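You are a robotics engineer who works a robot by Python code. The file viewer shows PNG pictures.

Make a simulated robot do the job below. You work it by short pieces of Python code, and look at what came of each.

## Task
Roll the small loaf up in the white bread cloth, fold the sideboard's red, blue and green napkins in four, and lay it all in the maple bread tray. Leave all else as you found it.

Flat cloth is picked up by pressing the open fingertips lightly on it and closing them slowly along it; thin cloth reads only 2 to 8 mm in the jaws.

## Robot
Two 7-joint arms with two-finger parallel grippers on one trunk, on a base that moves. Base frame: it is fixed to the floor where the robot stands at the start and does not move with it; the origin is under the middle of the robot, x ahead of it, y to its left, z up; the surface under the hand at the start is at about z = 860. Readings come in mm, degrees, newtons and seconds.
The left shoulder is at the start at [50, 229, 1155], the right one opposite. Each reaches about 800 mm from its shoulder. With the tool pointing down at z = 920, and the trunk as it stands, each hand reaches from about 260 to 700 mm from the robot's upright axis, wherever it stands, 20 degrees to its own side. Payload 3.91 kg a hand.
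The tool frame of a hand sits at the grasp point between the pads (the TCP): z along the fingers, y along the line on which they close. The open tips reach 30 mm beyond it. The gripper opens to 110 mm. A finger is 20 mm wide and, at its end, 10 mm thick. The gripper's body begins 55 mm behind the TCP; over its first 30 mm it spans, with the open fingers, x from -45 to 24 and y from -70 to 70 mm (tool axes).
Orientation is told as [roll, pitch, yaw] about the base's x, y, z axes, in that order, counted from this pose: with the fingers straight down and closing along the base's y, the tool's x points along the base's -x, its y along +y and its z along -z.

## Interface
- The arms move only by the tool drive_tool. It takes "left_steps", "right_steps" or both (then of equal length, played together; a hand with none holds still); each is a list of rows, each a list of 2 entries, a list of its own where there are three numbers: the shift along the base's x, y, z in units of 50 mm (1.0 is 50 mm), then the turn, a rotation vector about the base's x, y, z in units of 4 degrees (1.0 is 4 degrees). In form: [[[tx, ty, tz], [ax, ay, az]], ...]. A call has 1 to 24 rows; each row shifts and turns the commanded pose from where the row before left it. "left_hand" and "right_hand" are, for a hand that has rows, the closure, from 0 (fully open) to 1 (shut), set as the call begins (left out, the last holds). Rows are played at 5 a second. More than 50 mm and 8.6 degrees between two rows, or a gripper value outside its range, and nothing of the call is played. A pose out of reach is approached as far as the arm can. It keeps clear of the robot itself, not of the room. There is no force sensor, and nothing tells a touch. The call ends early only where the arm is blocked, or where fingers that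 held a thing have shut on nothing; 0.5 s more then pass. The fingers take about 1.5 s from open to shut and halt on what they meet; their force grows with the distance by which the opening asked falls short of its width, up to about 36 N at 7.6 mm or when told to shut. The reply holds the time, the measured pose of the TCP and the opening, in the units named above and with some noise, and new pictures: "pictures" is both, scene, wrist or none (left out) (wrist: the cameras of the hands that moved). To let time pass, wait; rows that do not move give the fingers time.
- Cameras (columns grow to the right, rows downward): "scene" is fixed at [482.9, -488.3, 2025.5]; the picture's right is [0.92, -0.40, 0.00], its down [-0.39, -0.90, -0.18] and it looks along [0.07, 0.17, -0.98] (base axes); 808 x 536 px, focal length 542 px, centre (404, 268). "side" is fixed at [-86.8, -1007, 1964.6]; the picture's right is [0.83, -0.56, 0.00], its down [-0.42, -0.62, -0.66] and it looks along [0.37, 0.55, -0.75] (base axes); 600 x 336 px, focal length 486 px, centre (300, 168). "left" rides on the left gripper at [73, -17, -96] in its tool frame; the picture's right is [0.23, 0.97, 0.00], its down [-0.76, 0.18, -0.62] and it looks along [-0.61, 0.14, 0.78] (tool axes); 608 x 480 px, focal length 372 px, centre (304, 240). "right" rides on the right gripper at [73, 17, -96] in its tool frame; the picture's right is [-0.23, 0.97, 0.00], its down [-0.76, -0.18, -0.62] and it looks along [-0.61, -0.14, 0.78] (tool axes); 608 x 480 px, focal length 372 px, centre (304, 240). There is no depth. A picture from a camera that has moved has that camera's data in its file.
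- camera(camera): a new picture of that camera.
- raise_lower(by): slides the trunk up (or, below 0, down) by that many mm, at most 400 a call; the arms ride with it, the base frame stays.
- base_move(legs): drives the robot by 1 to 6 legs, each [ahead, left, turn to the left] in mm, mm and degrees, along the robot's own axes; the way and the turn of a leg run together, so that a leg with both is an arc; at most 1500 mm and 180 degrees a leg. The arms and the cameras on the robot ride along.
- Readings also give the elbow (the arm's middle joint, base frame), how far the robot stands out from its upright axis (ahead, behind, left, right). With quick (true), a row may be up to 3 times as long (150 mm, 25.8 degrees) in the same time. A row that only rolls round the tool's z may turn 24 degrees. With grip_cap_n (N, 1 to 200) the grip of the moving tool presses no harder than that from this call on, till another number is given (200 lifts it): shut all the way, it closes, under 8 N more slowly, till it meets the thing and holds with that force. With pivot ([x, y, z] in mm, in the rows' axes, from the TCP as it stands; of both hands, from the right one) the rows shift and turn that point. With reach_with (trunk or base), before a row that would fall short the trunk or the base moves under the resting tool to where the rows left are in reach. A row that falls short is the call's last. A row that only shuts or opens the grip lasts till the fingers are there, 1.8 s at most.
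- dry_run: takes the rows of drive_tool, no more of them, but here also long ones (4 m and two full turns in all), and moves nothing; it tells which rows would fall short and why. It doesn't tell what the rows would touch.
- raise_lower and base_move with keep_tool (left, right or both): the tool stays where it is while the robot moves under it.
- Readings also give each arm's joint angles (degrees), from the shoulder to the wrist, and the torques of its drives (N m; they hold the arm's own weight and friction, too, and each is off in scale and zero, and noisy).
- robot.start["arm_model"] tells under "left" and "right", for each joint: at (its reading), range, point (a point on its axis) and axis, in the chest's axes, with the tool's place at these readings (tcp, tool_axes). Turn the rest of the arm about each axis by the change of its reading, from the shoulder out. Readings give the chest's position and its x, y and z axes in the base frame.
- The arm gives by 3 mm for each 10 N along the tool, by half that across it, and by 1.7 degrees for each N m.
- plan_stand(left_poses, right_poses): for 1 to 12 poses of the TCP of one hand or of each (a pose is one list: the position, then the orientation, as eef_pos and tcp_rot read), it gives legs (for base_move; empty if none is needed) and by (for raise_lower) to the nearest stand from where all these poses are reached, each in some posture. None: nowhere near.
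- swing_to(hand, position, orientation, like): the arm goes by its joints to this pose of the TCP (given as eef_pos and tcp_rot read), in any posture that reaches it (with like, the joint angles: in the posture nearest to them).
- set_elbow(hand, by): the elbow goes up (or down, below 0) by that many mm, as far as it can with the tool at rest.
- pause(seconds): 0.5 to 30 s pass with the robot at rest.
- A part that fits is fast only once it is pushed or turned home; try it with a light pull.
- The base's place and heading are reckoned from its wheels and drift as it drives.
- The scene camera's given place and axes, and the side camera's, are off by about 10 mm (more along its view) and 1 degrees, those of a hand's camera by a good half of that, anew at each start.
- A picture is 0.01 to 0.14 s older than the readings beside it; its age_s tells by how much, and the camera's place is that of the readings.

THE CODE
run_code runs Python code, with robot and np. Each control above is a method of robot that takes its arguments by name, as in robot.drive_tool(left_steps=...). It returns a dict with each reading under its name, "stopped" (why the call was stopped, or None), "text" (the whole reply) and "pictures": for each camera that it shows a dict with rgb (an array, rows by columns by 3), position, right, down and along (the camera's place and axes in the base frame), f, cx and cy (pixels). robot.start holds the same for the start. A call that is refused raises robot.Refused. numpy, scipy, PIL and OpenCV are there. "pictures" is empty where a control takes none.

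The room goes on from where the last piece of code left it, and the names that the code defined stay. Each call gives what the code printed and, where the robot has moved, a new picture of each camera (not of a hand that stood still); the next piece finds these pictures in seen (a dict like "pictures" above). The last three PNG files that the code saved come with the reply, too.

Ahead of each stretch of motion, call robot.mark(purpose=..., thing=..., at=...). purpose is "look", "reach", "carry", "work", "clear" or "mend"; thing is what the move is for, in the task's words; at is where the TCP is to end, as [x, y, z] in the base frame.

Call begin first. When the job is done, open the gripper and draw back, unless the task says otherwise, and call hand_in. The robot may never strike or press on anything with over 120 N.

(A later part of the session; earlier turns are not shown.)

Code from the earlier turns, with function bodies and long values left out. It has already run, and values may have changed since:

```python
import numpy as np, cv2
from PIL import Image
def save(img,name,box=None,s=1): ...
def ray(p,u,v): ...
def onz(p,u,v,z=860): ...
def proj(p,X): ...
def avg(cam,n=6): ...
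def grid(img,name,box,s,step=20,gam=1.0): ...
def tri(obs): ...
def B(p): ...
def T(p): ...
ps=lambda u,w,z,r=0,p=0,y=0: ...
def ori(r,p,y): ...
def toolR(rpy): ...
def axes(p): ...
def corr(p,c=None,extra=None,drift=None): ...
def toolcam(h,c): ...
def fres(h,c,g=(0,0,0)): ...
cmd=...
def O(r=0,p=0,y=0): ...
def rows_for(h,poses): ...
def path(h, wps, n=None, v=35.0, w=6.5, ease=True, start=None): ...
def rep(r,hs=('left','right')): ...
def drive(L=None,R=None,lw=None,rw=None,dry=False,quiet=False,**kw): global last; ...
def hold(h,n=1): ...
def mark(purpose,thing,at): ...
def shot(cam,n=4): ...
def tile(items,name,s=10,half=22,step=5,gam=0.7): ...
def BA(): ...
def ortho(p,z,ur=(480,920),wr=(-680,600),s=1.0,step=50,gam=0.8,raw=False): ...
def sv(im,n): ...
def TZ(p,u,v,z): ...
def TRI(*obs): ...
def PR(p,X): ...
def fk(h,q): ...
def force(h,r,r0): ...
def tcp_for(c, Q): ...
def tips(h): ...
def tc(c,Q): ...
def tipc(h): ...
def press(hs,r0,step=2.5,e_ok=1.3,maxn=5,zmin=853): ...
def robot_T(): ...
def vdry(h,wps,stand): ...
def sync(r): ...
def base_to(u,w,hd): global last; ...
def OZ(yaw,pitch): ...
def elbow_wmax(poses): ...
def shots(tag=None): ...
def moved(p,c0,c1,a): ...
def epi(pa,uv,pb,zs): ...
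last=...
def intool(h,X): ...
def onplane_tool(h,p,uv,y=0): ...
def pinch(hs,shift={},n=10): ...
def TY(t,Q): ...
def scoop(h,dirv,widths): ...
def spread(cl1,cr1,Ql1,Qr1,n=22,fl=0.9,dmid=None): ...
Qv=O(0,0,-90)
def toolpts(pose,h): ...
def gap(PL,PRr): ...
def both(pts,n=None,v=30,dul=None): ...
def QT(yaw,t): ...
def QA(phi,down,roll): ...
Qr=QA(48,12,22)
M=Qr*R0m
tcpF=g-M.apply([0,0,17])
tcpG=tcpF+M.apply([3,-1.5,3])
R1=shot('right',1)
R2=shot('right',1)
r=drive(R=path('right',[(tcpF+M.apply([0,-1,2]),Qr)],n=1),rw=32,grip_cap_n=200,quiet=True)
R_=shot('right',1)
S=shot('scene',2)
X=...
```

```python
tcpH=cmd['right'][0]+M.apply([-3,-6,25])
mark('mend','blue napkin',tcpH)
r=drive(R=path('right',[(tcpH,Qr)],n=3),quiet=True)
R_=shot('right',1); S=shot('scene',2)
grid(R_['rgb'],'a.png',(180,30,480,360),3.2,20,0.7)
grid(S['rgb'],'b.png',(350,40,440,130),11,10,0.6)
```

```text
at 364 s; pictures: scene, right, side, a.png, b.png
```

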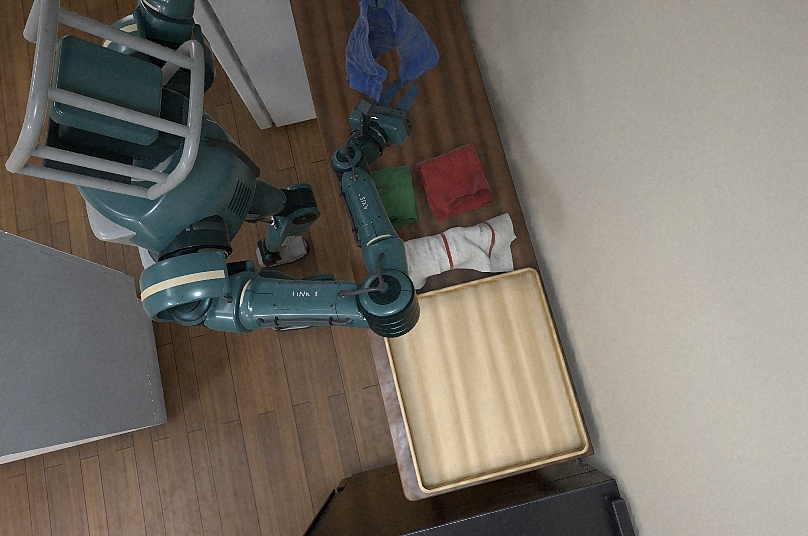

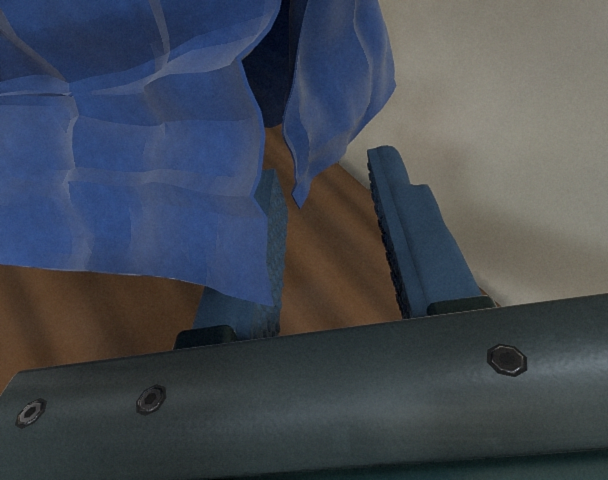

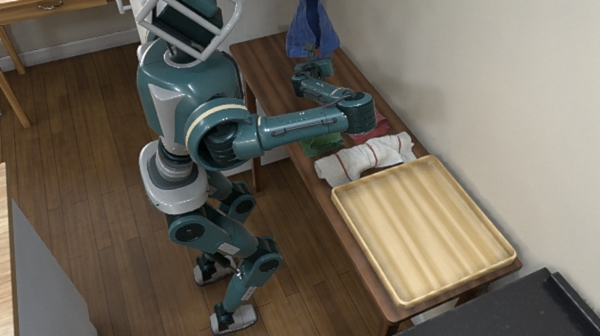

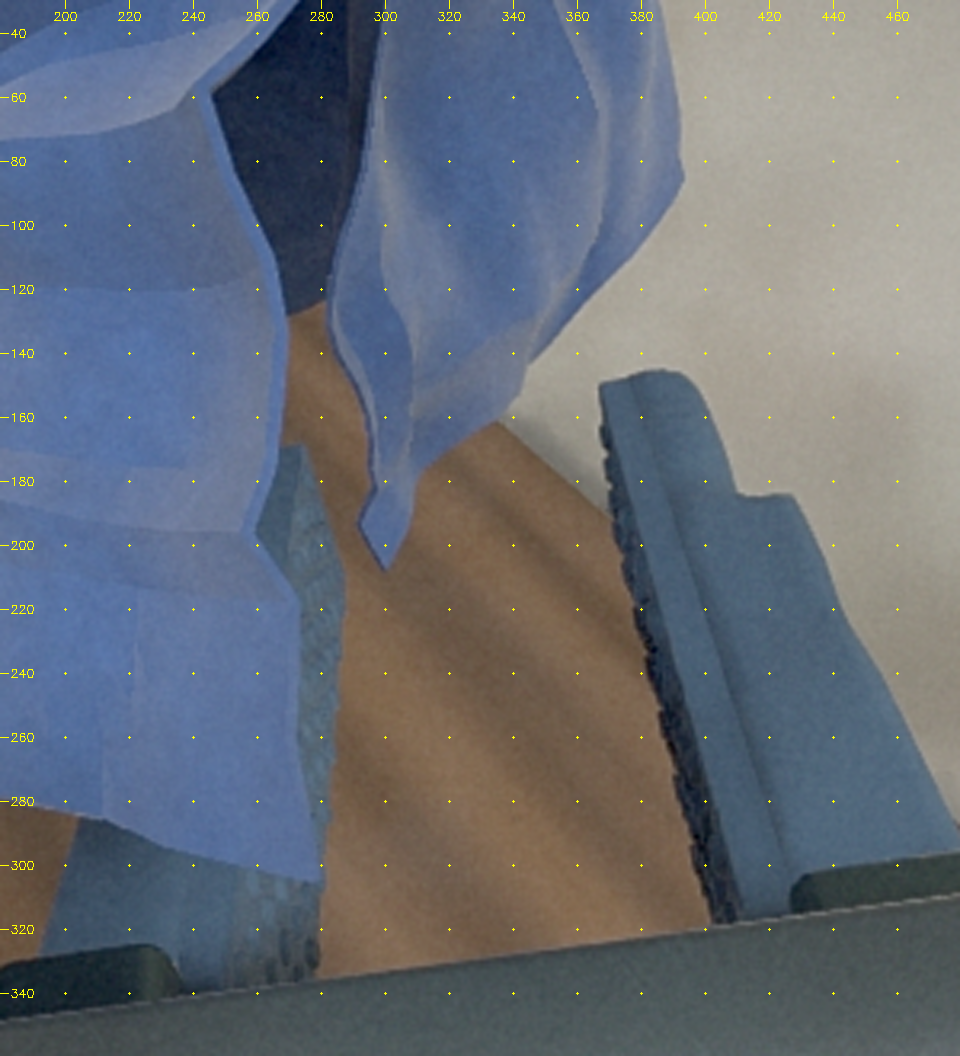

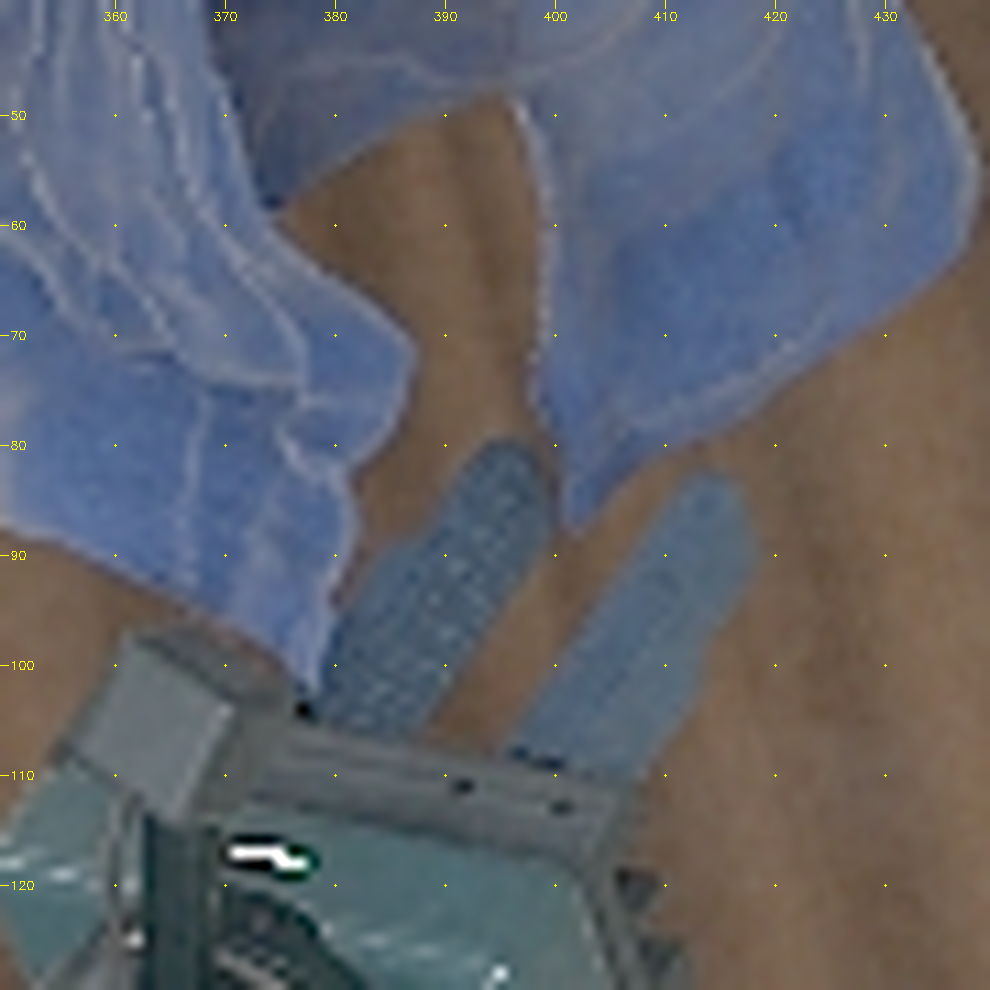

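```python
mark('mend','blue napkin',tcpF)
r=drive(R=path('right',[(tcpF+M.apply([0,-3,-4]),Qr)],n=5),rw=54,grip_cap_n=200,quiet=True)
robot.pause(seconds=2.0)
R_=shot('right',1); S=shot('scene',2)
grid(R_['rgb'],'a.png',(180,30,480,360),3.2,20,0.7)
grid(S['rgb'],'b.png',(350,50,440,140),11,10,0.6)
```

```text
at 367 s; pictures: scene, right, side, a.png, b.png
```

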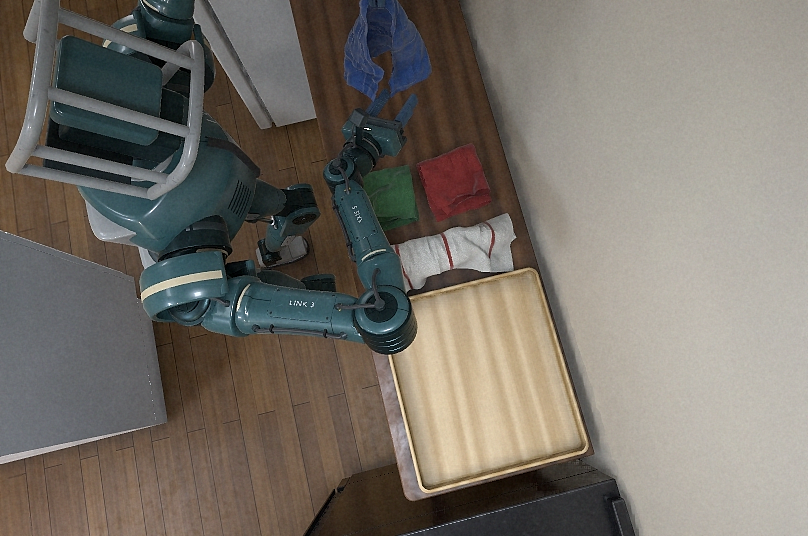

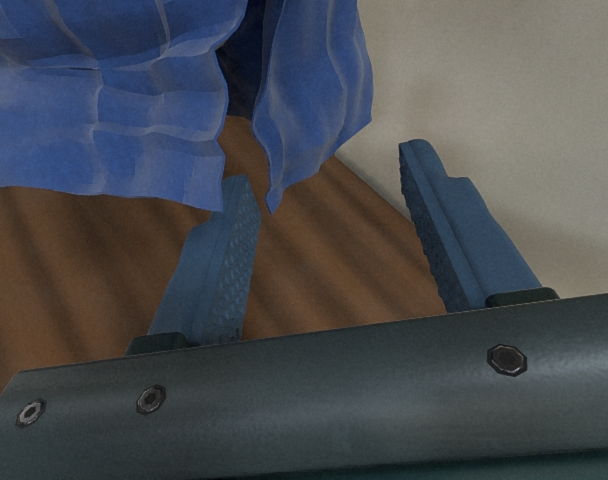

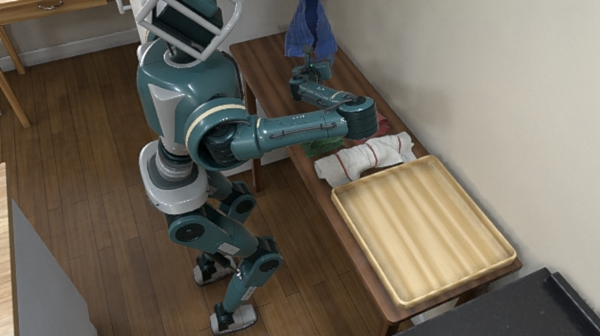

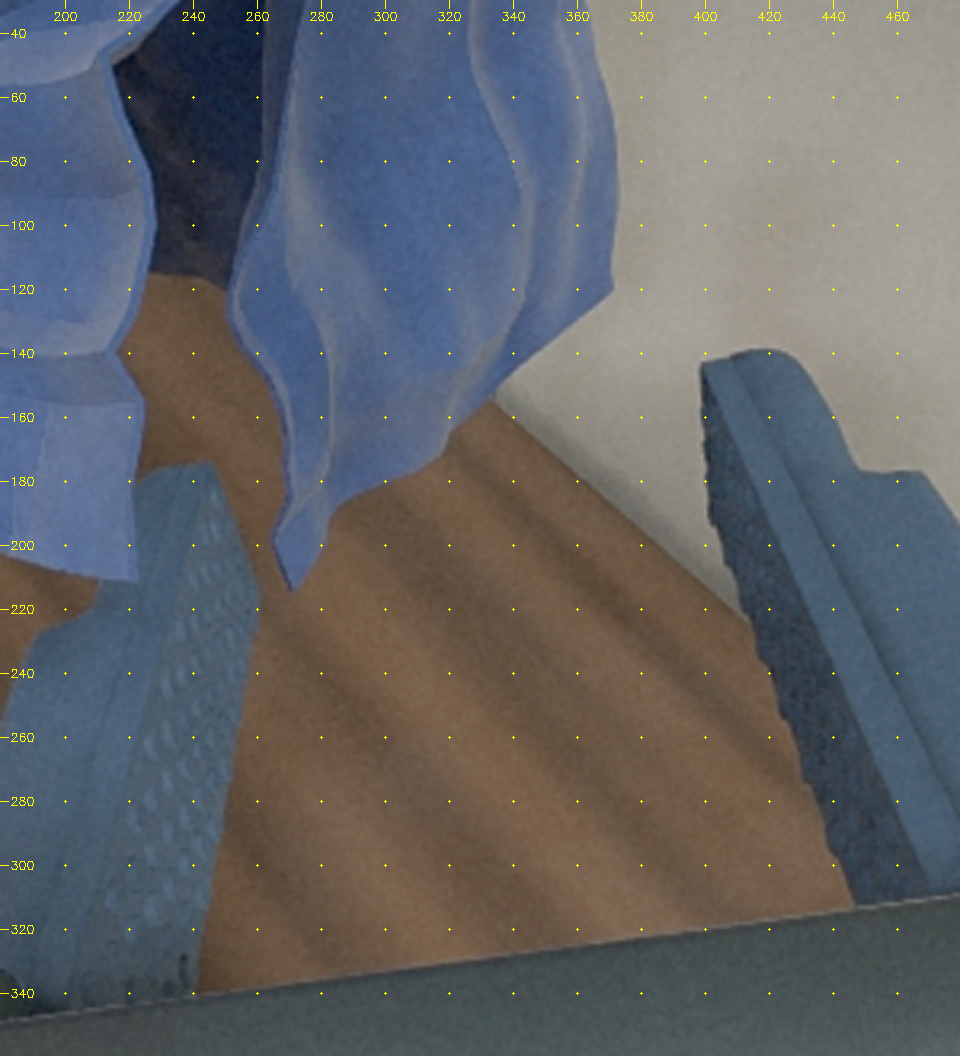

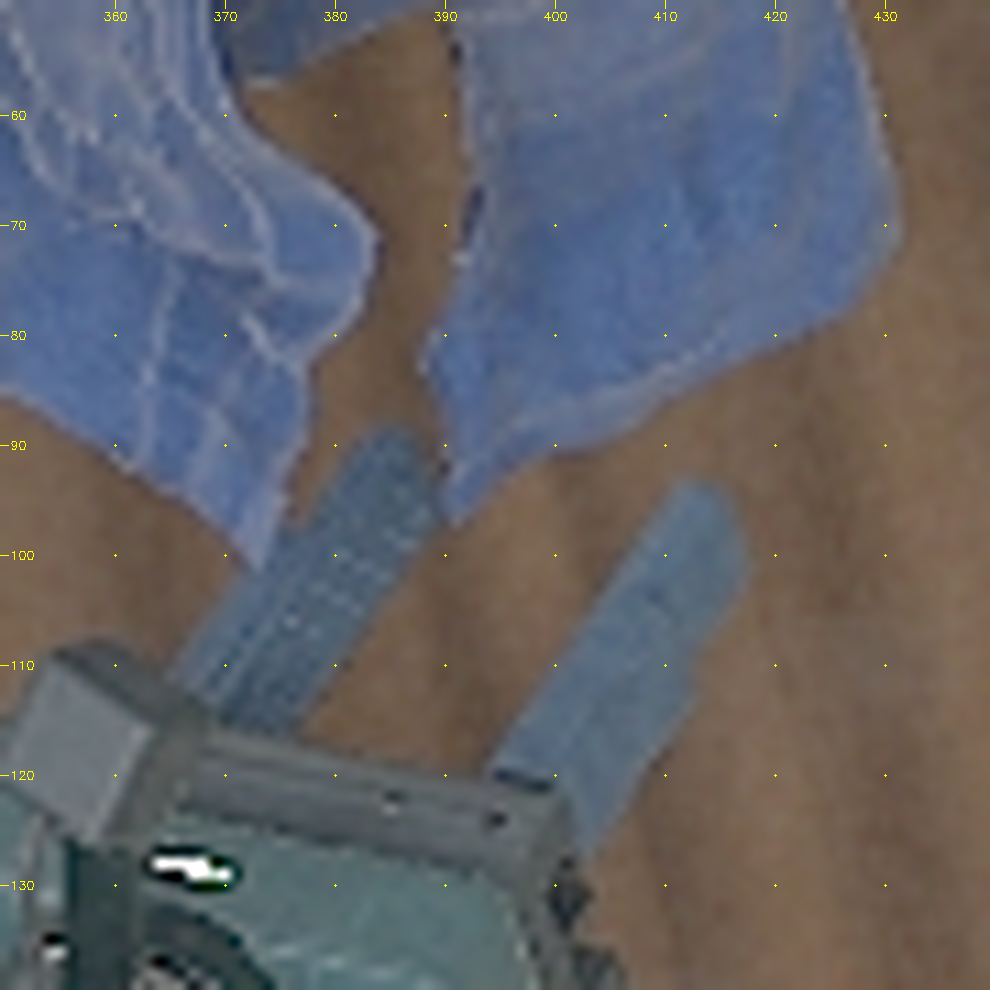

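```python
r=drive(R=path('right',[(tcpF+M.apply([0,-4,-34]),Qr)],n=4),rw=48,quiet=True)
robot.pause(seconds=1.5)
R1=shot('right',1)
r=drive(R=path('right',[(tcpF+M.apply([1,-9,2]),Qr)],n=4),quiet=True)
R_=shot('right',1); S=shot('scene',2)
Image.fromarray(np.hstack([p['rgb'][30:330,180:480] for p in (R1,R_)])).resize((1200,600),Image.BICUBIC).save('a.png')
grid(S['rgb'],'b.png',(350,50,440,140),11,10,0.6)
```

```text
at 371 s; pictures: scene, right, side, a.png, b.png
```

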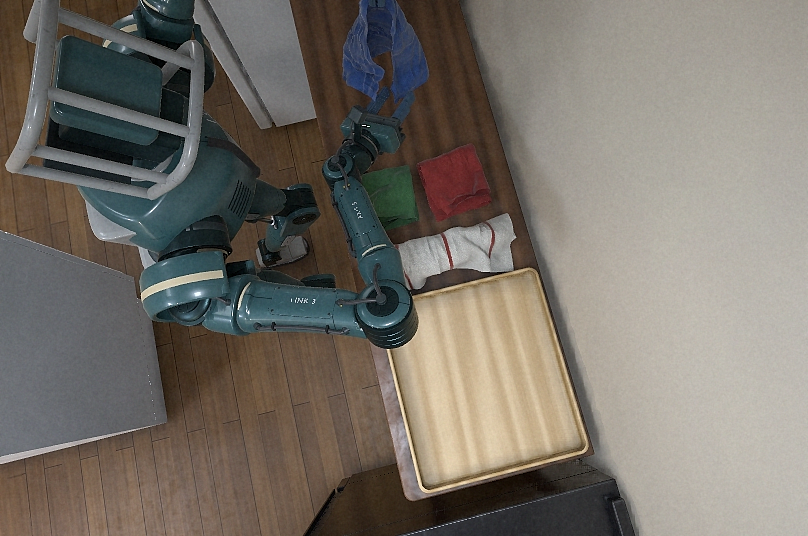

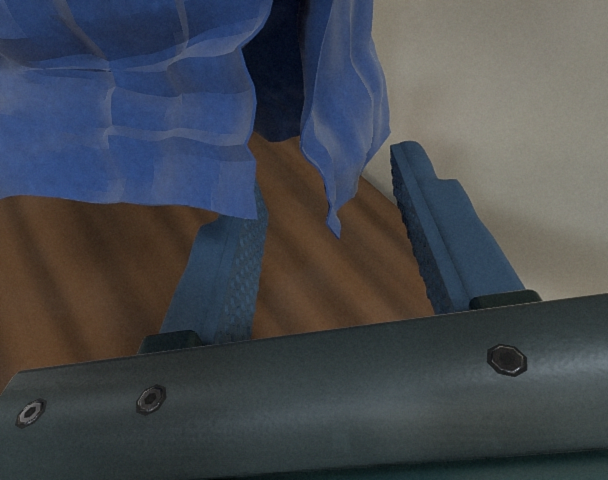

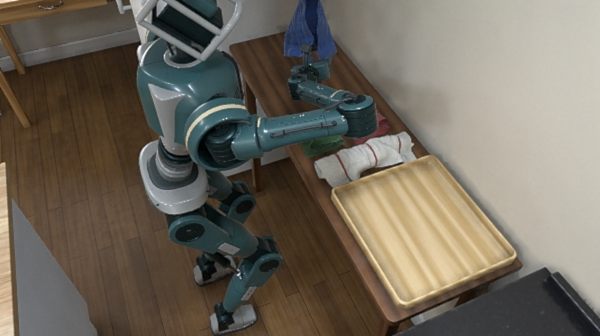

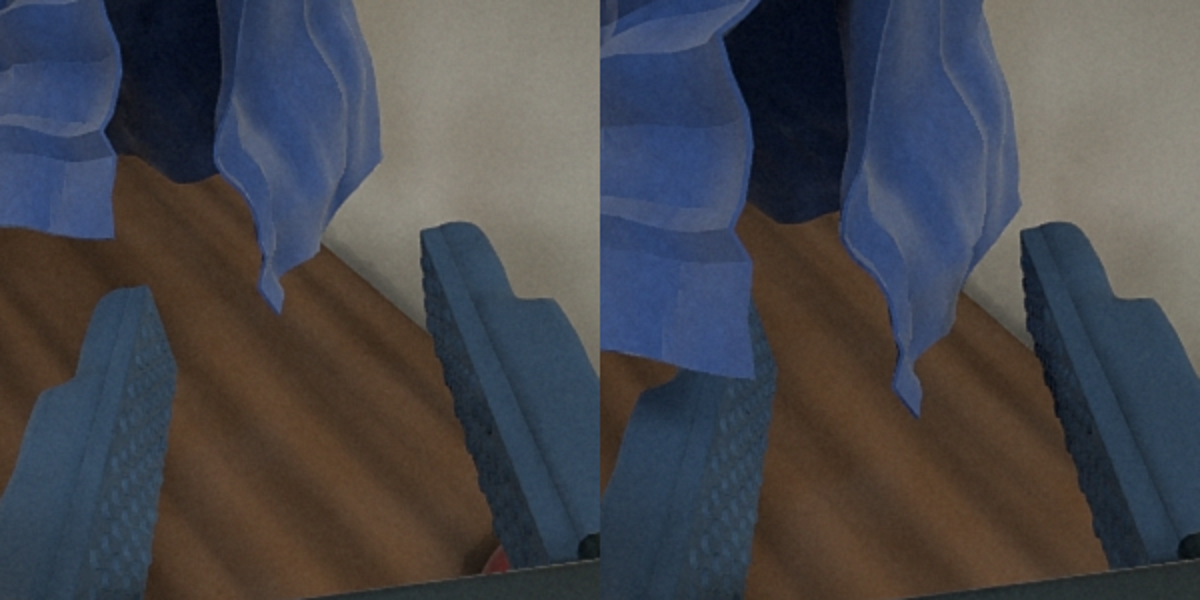

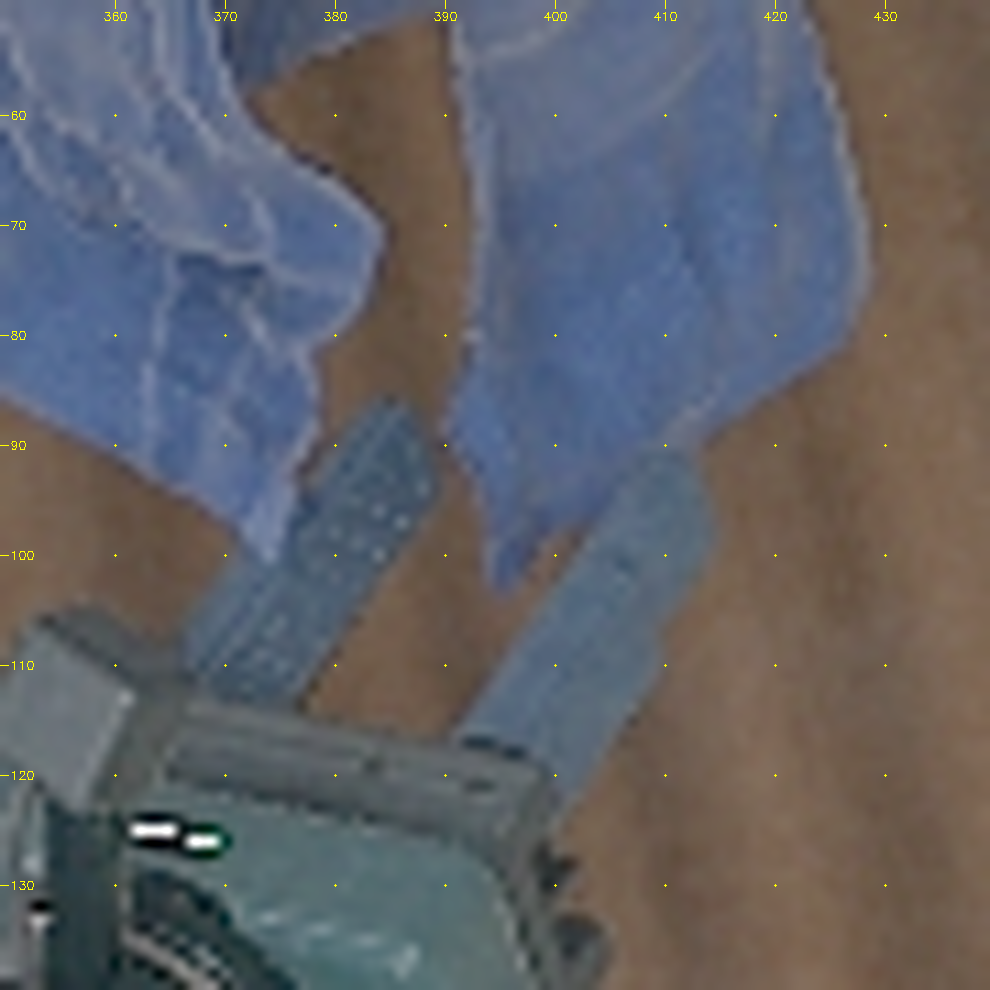

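```python
r=drive(R=path('right',[(tcpF+M.apply([1,-9,5]),Qr)],n=1)+[(tcpF+M.apply([1,-9,5]),Qr)]*4,rw=0,grip_cap_n=20,quiet=True)
if r['right_gripper_width']>3: r=drive(R=hold('right',1),rw=0,grip_cap_n=20,quiet=True)
rep(r)
R_=shot('right',2)
grid(R_['rgb'],'a.png',(230,60,430,260),5,20,0.6)
```

```text
left T [ 664.5  166.3 1290.8] err [-0.5  1.3  0.8] rpy [-0.3  0.  72. ] w 2.4 q [141, 24, -108, 72, 132, -108, 120] tq [10.75, -1.74, 5.48, -3.94, 0.06, -0.04, 0.02] elb [ 464.  363. 1373.]
right T [ 665.5  108.9 1061.7] err [-0.1 -0.1  0.3] rpy [ 60.2  65.2 -69.4] w 2.9 q [104, 23, -114, 124, -2, -48, -93] tq [10.76, 0.48, 5.51, 0.17, -0.63, -0.32, 0.19] elb [ 561. -308. 1213.]
t 373.7 stopped None chest z 1152.0
at 374 s; pictures: scene, right, side, a.png
```

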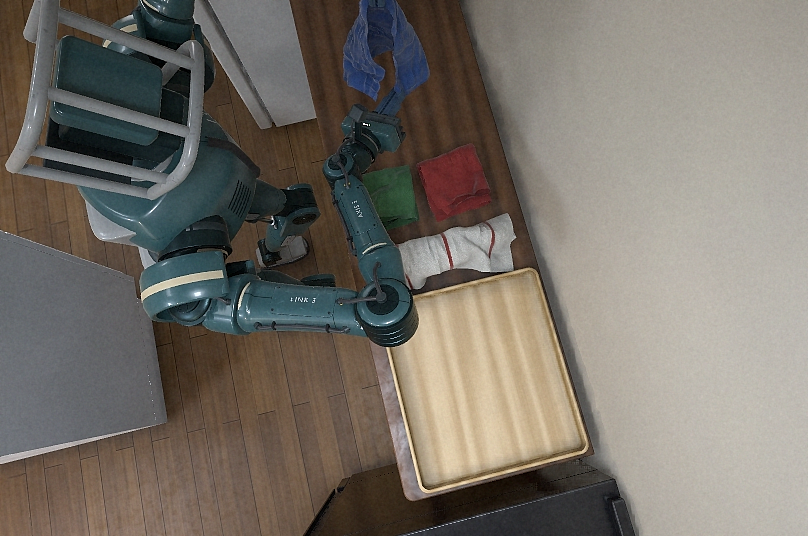

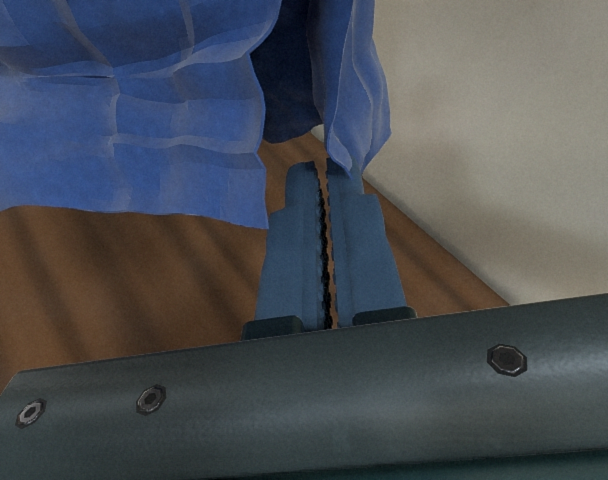

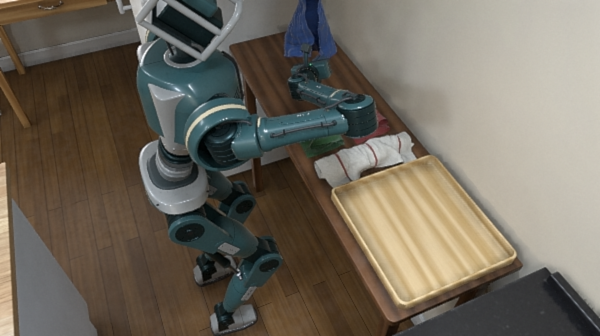

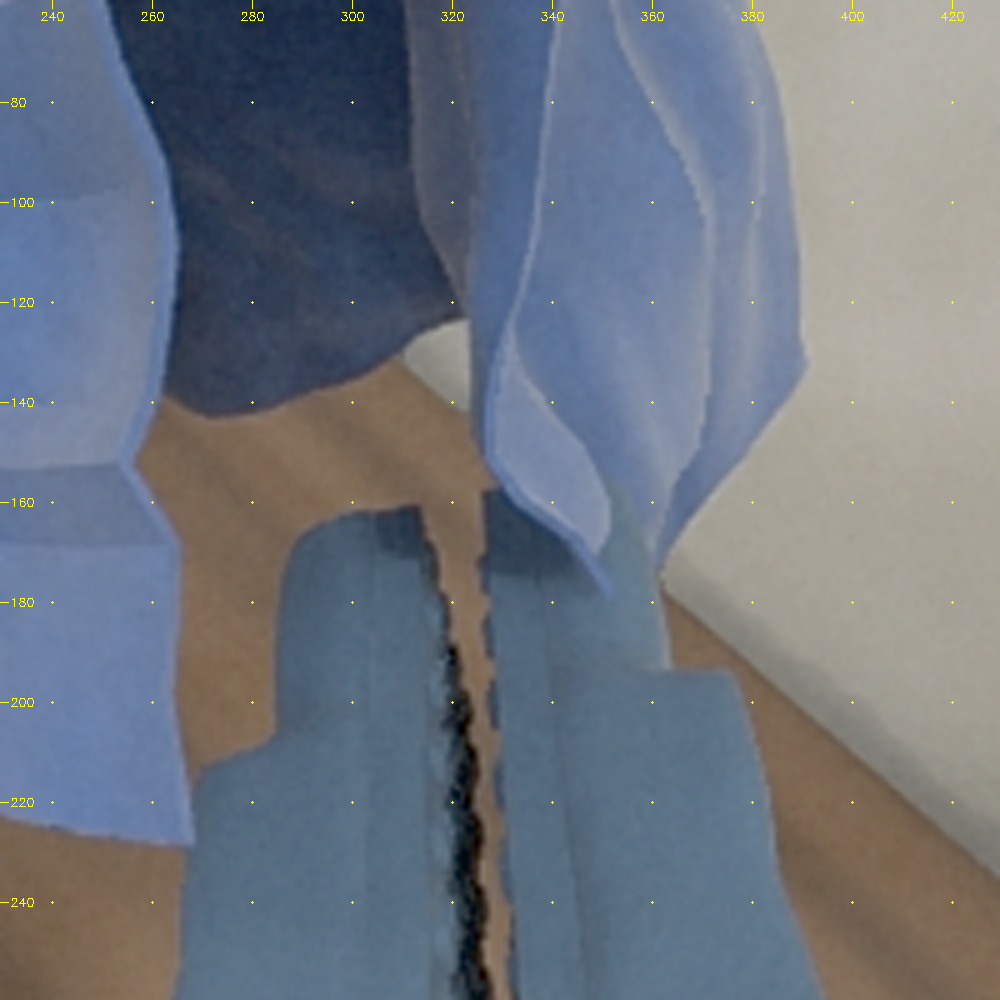

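```python
Ql=O(0,0,-50)
PL,PRr=spread((560,298,1150),(560,82,1148),Ql,Qv,n=20,fl=0.9)
print(gap(PL,PRr),elbow_wmax(PL))
t=drive(L=PL,R=PRr,dry=True); print(t)
if t.startswith('every') and min(gap(PL,PRr))>30:
    mark('work','blue napkin',PRr[-1][0])
    r=drive(L=PL,R=PRr)
    robot.pause(seconds=0.8)
    L,R_,S,D=shots()
    Image.fromarray(np.hstack([L['rgb'],R_['rgb']])).save('a.png')
    grid(S['rgb'],'b.png',(260,0,440,180),5,20,0.8)
    grid(D['rgb'],'c.png',(200,0,360,140),6,20,0.8)
```

```text
[132, 131, 130, 130, 130, 129, 124, 112, 102, 96, 89, 79, 68, 61, 54, 48, 48, 52, 52, 49] 521
every row is in reach
left T [ 559.6  298.6 1180.1] err [-0.4  0.6  0.1] rpy [ -0.1  -0.1 -50. ] w 2.2 q [131, 64, -95, 115, 122, -110, 7] tq [7.98, -5.91, 6.27, -3.27, 0.1, -0.1, 0.07] elb [ 393.  522. 1256.]
right T [ 560.8   81.7 1177.8] err [ 0.8 -0.3 -0.2] rpy [  0.1   0.2 -90.3] w 1.9 q [163, -8, -131, 91, -8, 72, -38] tq [7.05, 6.01, 0.37, -4.8, 0.14, -0.03, 0.14] elb [ 377. -146. 1442.]
t 378.4 stopped None chest z 1154.6
at 379 s; pictures: scene, right, left, side, a.png, b.png, c.png
```

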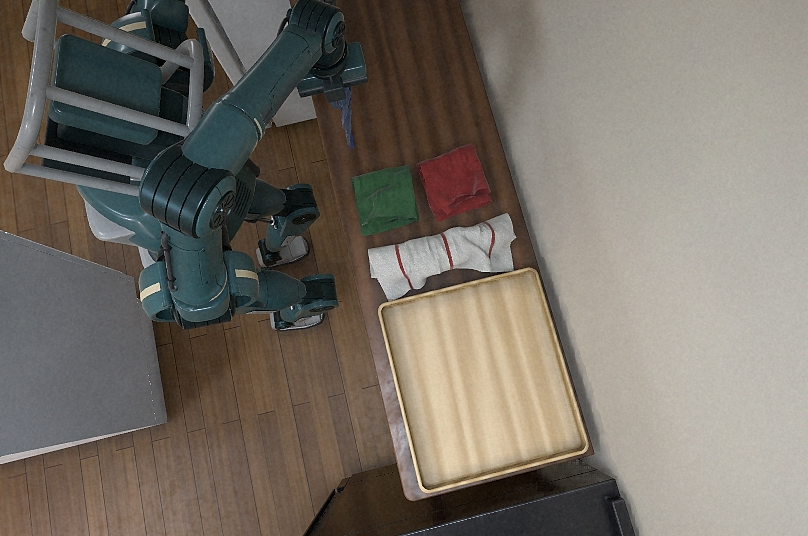

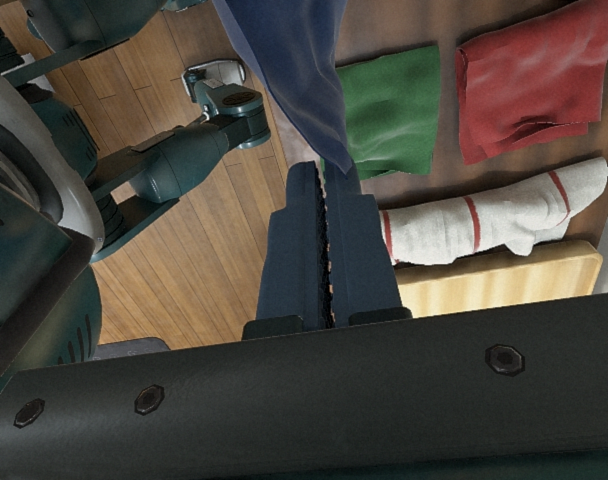

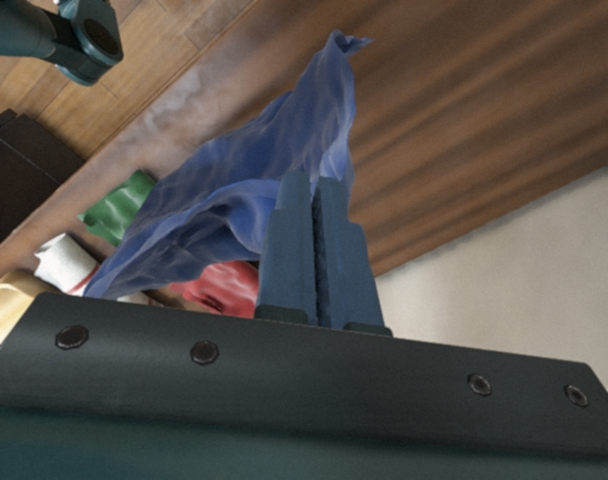

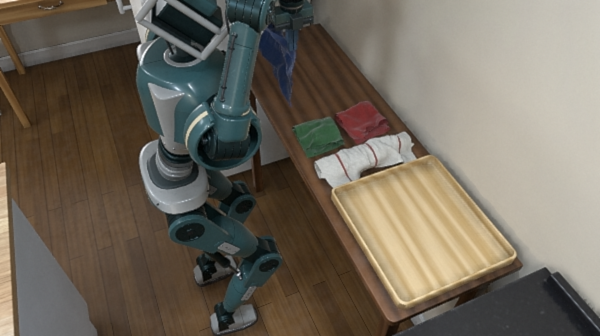

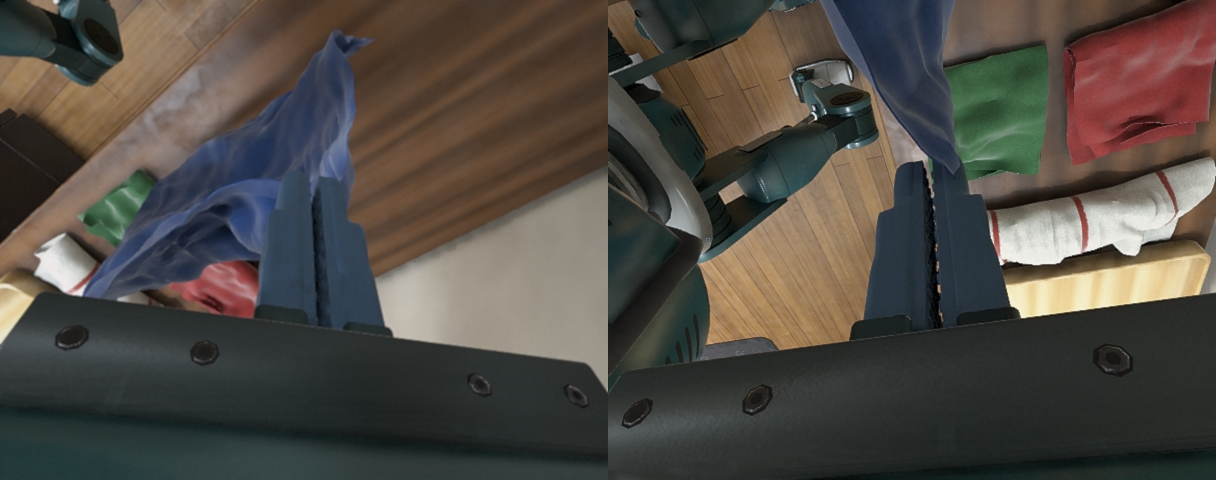

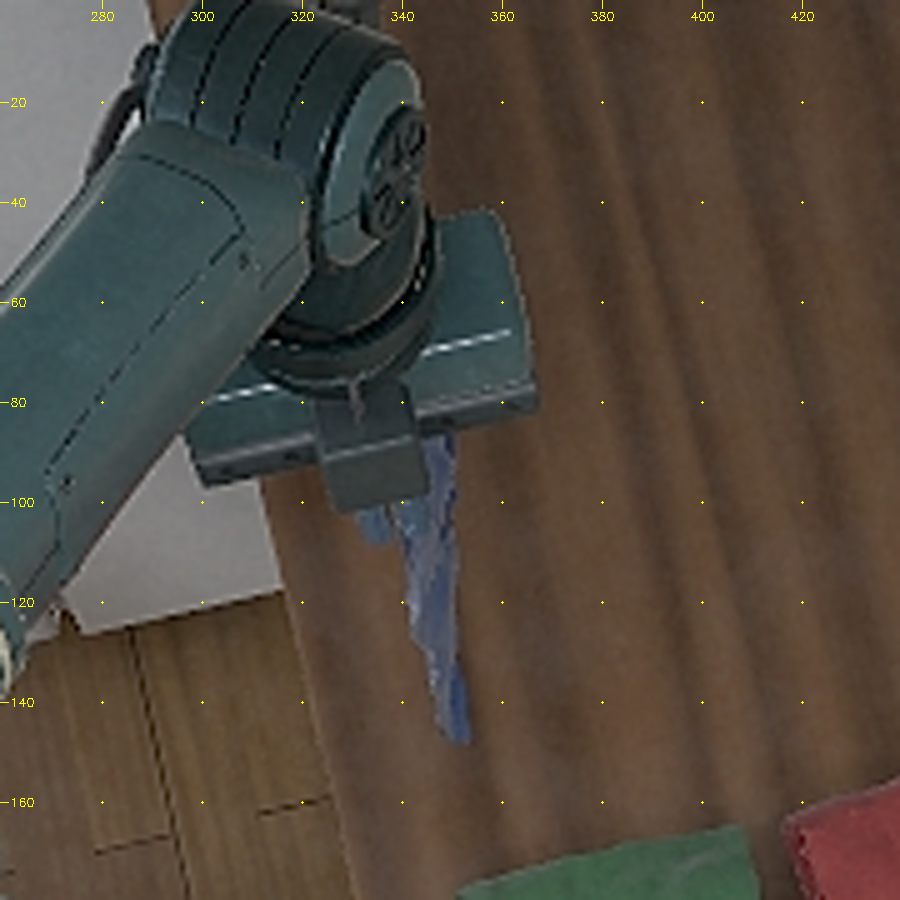

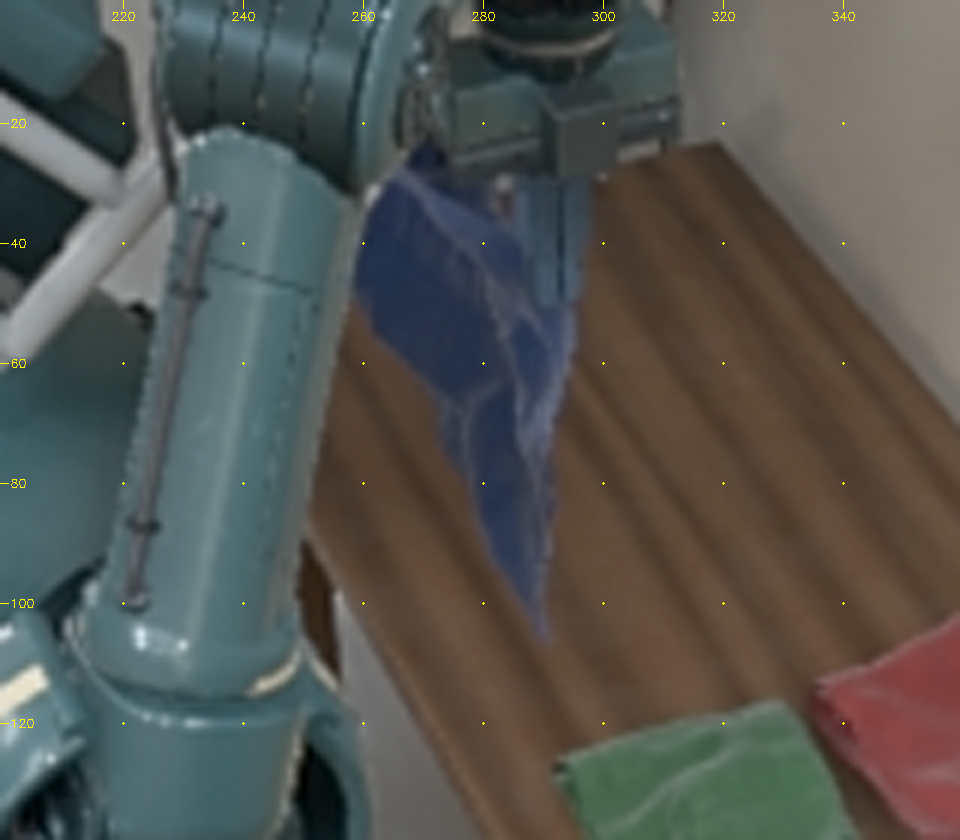

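```python
print('C',TRI((S,(351,148)),(D,(290.5,107))))
for z in (960,940,920,900): print(TZ(L,374,42,z).round(),TZ(L,338,31,z).round())
print('D?',TRI((L,(374,42)),(D,(259,47))))
grid(L['rgb'],'a.png',(60,10,400,310),3.4,20,0.7)
wl,wr=316,82
def both2(pts,dz=2,yaw=-50,v=24):
    PRr=path('right',[tc((u,wr,z),TY(t,Qv)) for u,z,t in pts],v=v)
    PL=path('left',[tc((u,wl,z+dz),TY(t,O(0,0,yaw))) for u,z,t in pts],n=len(PRr))
    return PL,PRr
PL,PRr=both2([(486,1135,-4),(486,1072,-6),(555,1047,-3),(650,1014,0),(715,990,0)])
print(len(PL),drive(L=PL,R=PRr,dry=True),elbow_wmax(PL),min(gap(PL,PRr)))
```

```text
C (array([567.2,  97. , 906.7]), [array([0.4, 0.2]), array([-0.3, -0.1])])
[579. 352. 960.] [556. 334. 960.]
[585. 352. 940.] [560. 333. 940.]
[590. 352. 920.] [564. 332. 920.]
[595. 353. 900.] [568. 331. 900.]
D? (array([566.3, 352.3, 977.3]), [array([ -4.5, -10.9]), array([ 2.1, -0.8])])
21 every row is in reach 559 53
at 379 s; pictures: scene, side, a.png
```

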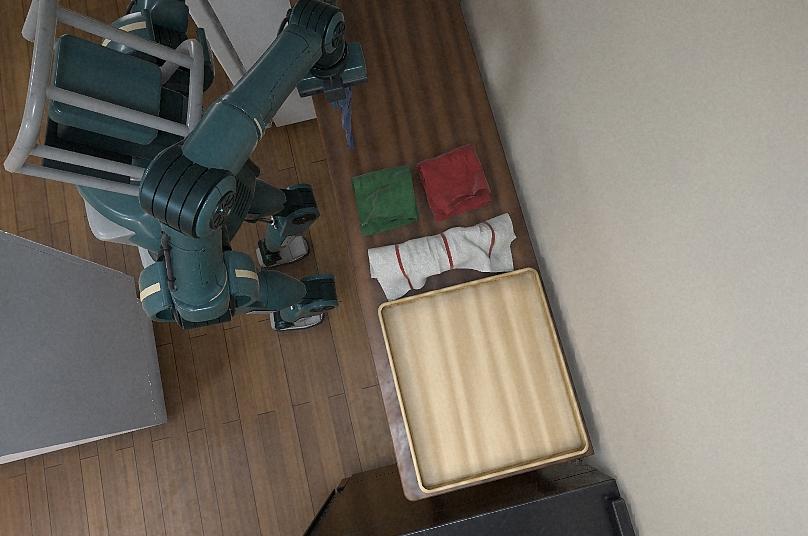

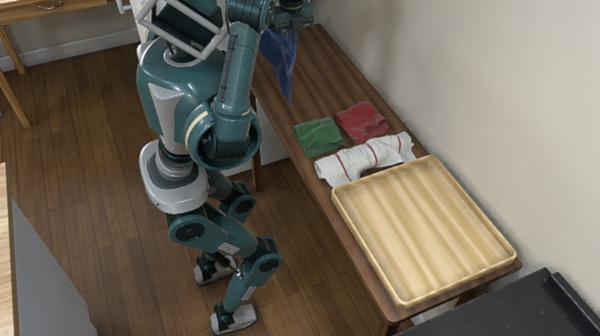

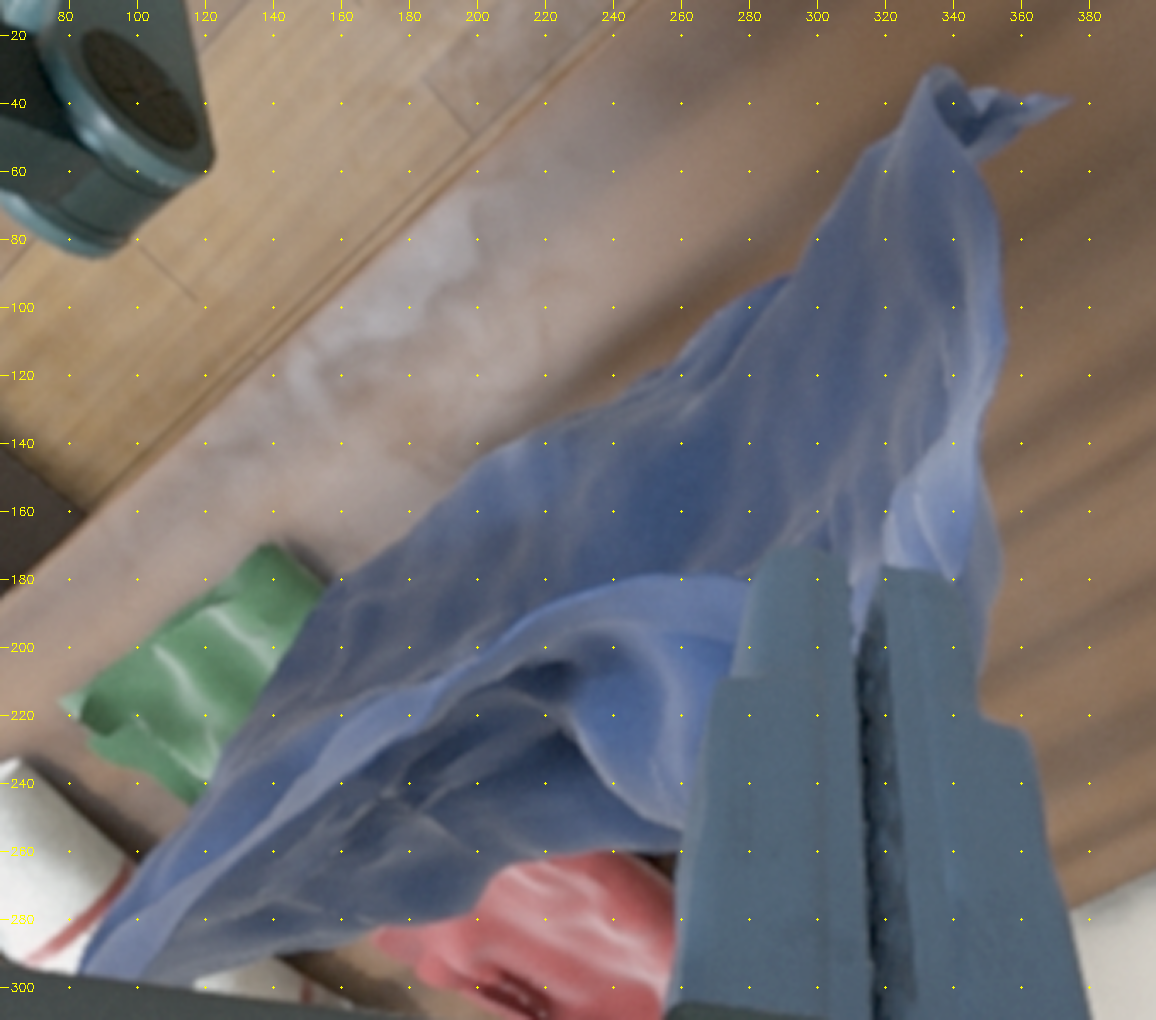

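```python
wl,wr=312,78
PRr=path('right',[tc((500,wr,1142),TY(-4,Qv)),tc((474,wr,1115),TY(-8,Qv)),tc((474,wr,1068),TY(-8,Qv))],v=22)
PL=path('left',[tc((490,wl-4,1134),TY(-4,O(0,0,-56))),tc((460,wl,1102),TY(-8,O(0,0,-62))),tc((460,wl,1053),TY(-8,O(0,0,-62)))],n=len(PRr))
PL2=path('left',[tc((555,wl,1032),TY(-3,O(0,0,-62))),tc((650,wl,999),O(0,0,-62)),tc((715,wl,975),O(0,0,-62))],n=12,start=PL[-1])
PR2=path('right',[tc((558,wr,1047),TY(-3,Qv)),tc((650,wr,1014),Qv),tc((715,wr,990),Qv)],n=12,start=PRr[-1])
t=drive(L=PL+PL2,R=PRr+PR2,dry=True); print(len(PL),t,elbow_wmax(PL),min(gap(PL+PL2,PRr+PR2)))
if t.startswith('every'):
    mark('work','blue napkin',PR2[-1][0])
    r=drive(L=PL,R=PRr)
    L,R_,S,D=shots()
    Image.fromarray(np.hstack([L['rgb'],R_['rgb']])).save('a.png')
```

```text
9 left hand would fall short: row 7, 8, 9 (row 7: joint 4 at its end (1 is at the shoulder); short by 6.0 mm and 0.0 degrees; another posture of the arm reaches the last pose; with reach_with the robot looks for a place from which the rows are in reach) 563 54
at 379 s; pictures: scene, side
```

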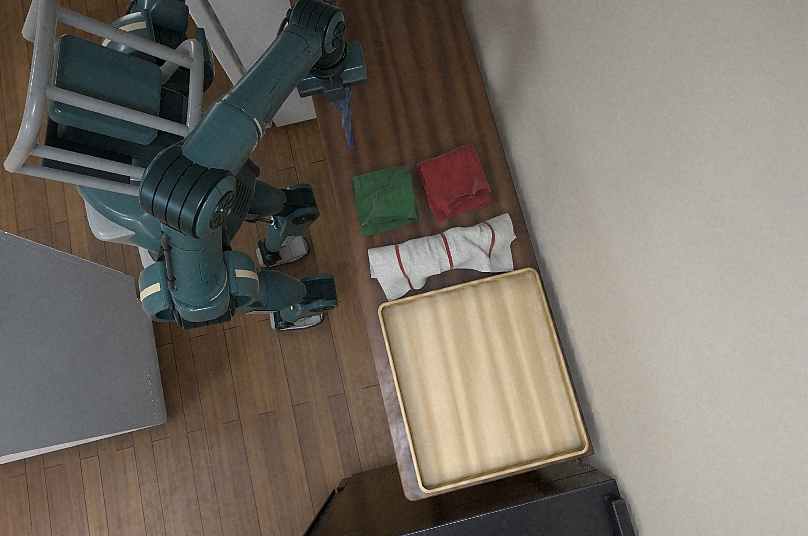

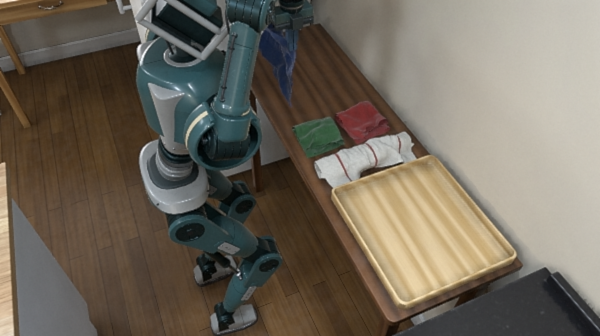

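```python
PRr=path('right',[tc((500,wr,1142),TY(0,Qv)),tc((474,wr,1115),TY(0,Qv)),tc((474,wr,1068),TY(0,Qv))],v=22)
PL=path('left',[tc((490,wl-4,1134),TY(5,O(0,0,-56))),tc((462,wl,1102),TY(9,O(0,0,-62))),tc((462,wl,1053),TY(10,O(0,0,-62)))],n=len(PRr))
PL2=path('left',[tc((555,wl,1032),TY(10,O(0,0,-62))),tc((650,wl,999),TY(8,O(0,0,-62))),tc((715,wl,975),TY(5,O(0,0,-62)))],n=12,start=PL[-1])
PR2=path('right',[tc((558,wr,1047),TY(0,Qv)),tc((650,wr,1014),Qv),tc((715,wr,990),Qv)],n=12,start=PRr[-1])
t=drive(L=PL+PL2,R=PRr+PR2,dry=True); print(len(PL),t,elbow_wmax(PL),min(gap(PL+PL2,PRr+PR2)))
if t.startswith('every'):
    mark('work','blue napkin',PR2[-1][0])
    r=drive(L=PL,R=PRr)
    L,R_,S,D=shots()
    Image.fromarray(np.hstack([L['rgb'],R_['rgb']])).save('a.png')
```

```text
9 every row is in reach 555 53
left T [ 466.3  312.6 1083. ] err [-0.9  0.6  0.5] rpy [ -8.9   4.5 -62.5] w 2.2 q [125, 80, -98, 137, 123, -108, 0] tq [5.28, -4.86, 5.6, -2.59, 0.08, -0.28, 0.08] elb [ 338.  555. 1195.]
right T [ 474.1   77.9 1097.6] err [ 0.1 -0.1 -0.4] rpy [  0.2   0.2 -89.9] w 1.9 q [152, 0, -112, 113, -31, 60, -8] tq [6.37, 5.74, 1.95, -3.68, 0.06, 0.18, 0.17] elb [ 428. -188. 1424.]
t 381.5 stopped None chest z 1154.6
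at 382 s; pictures: scene, right, left, side, a.png
```

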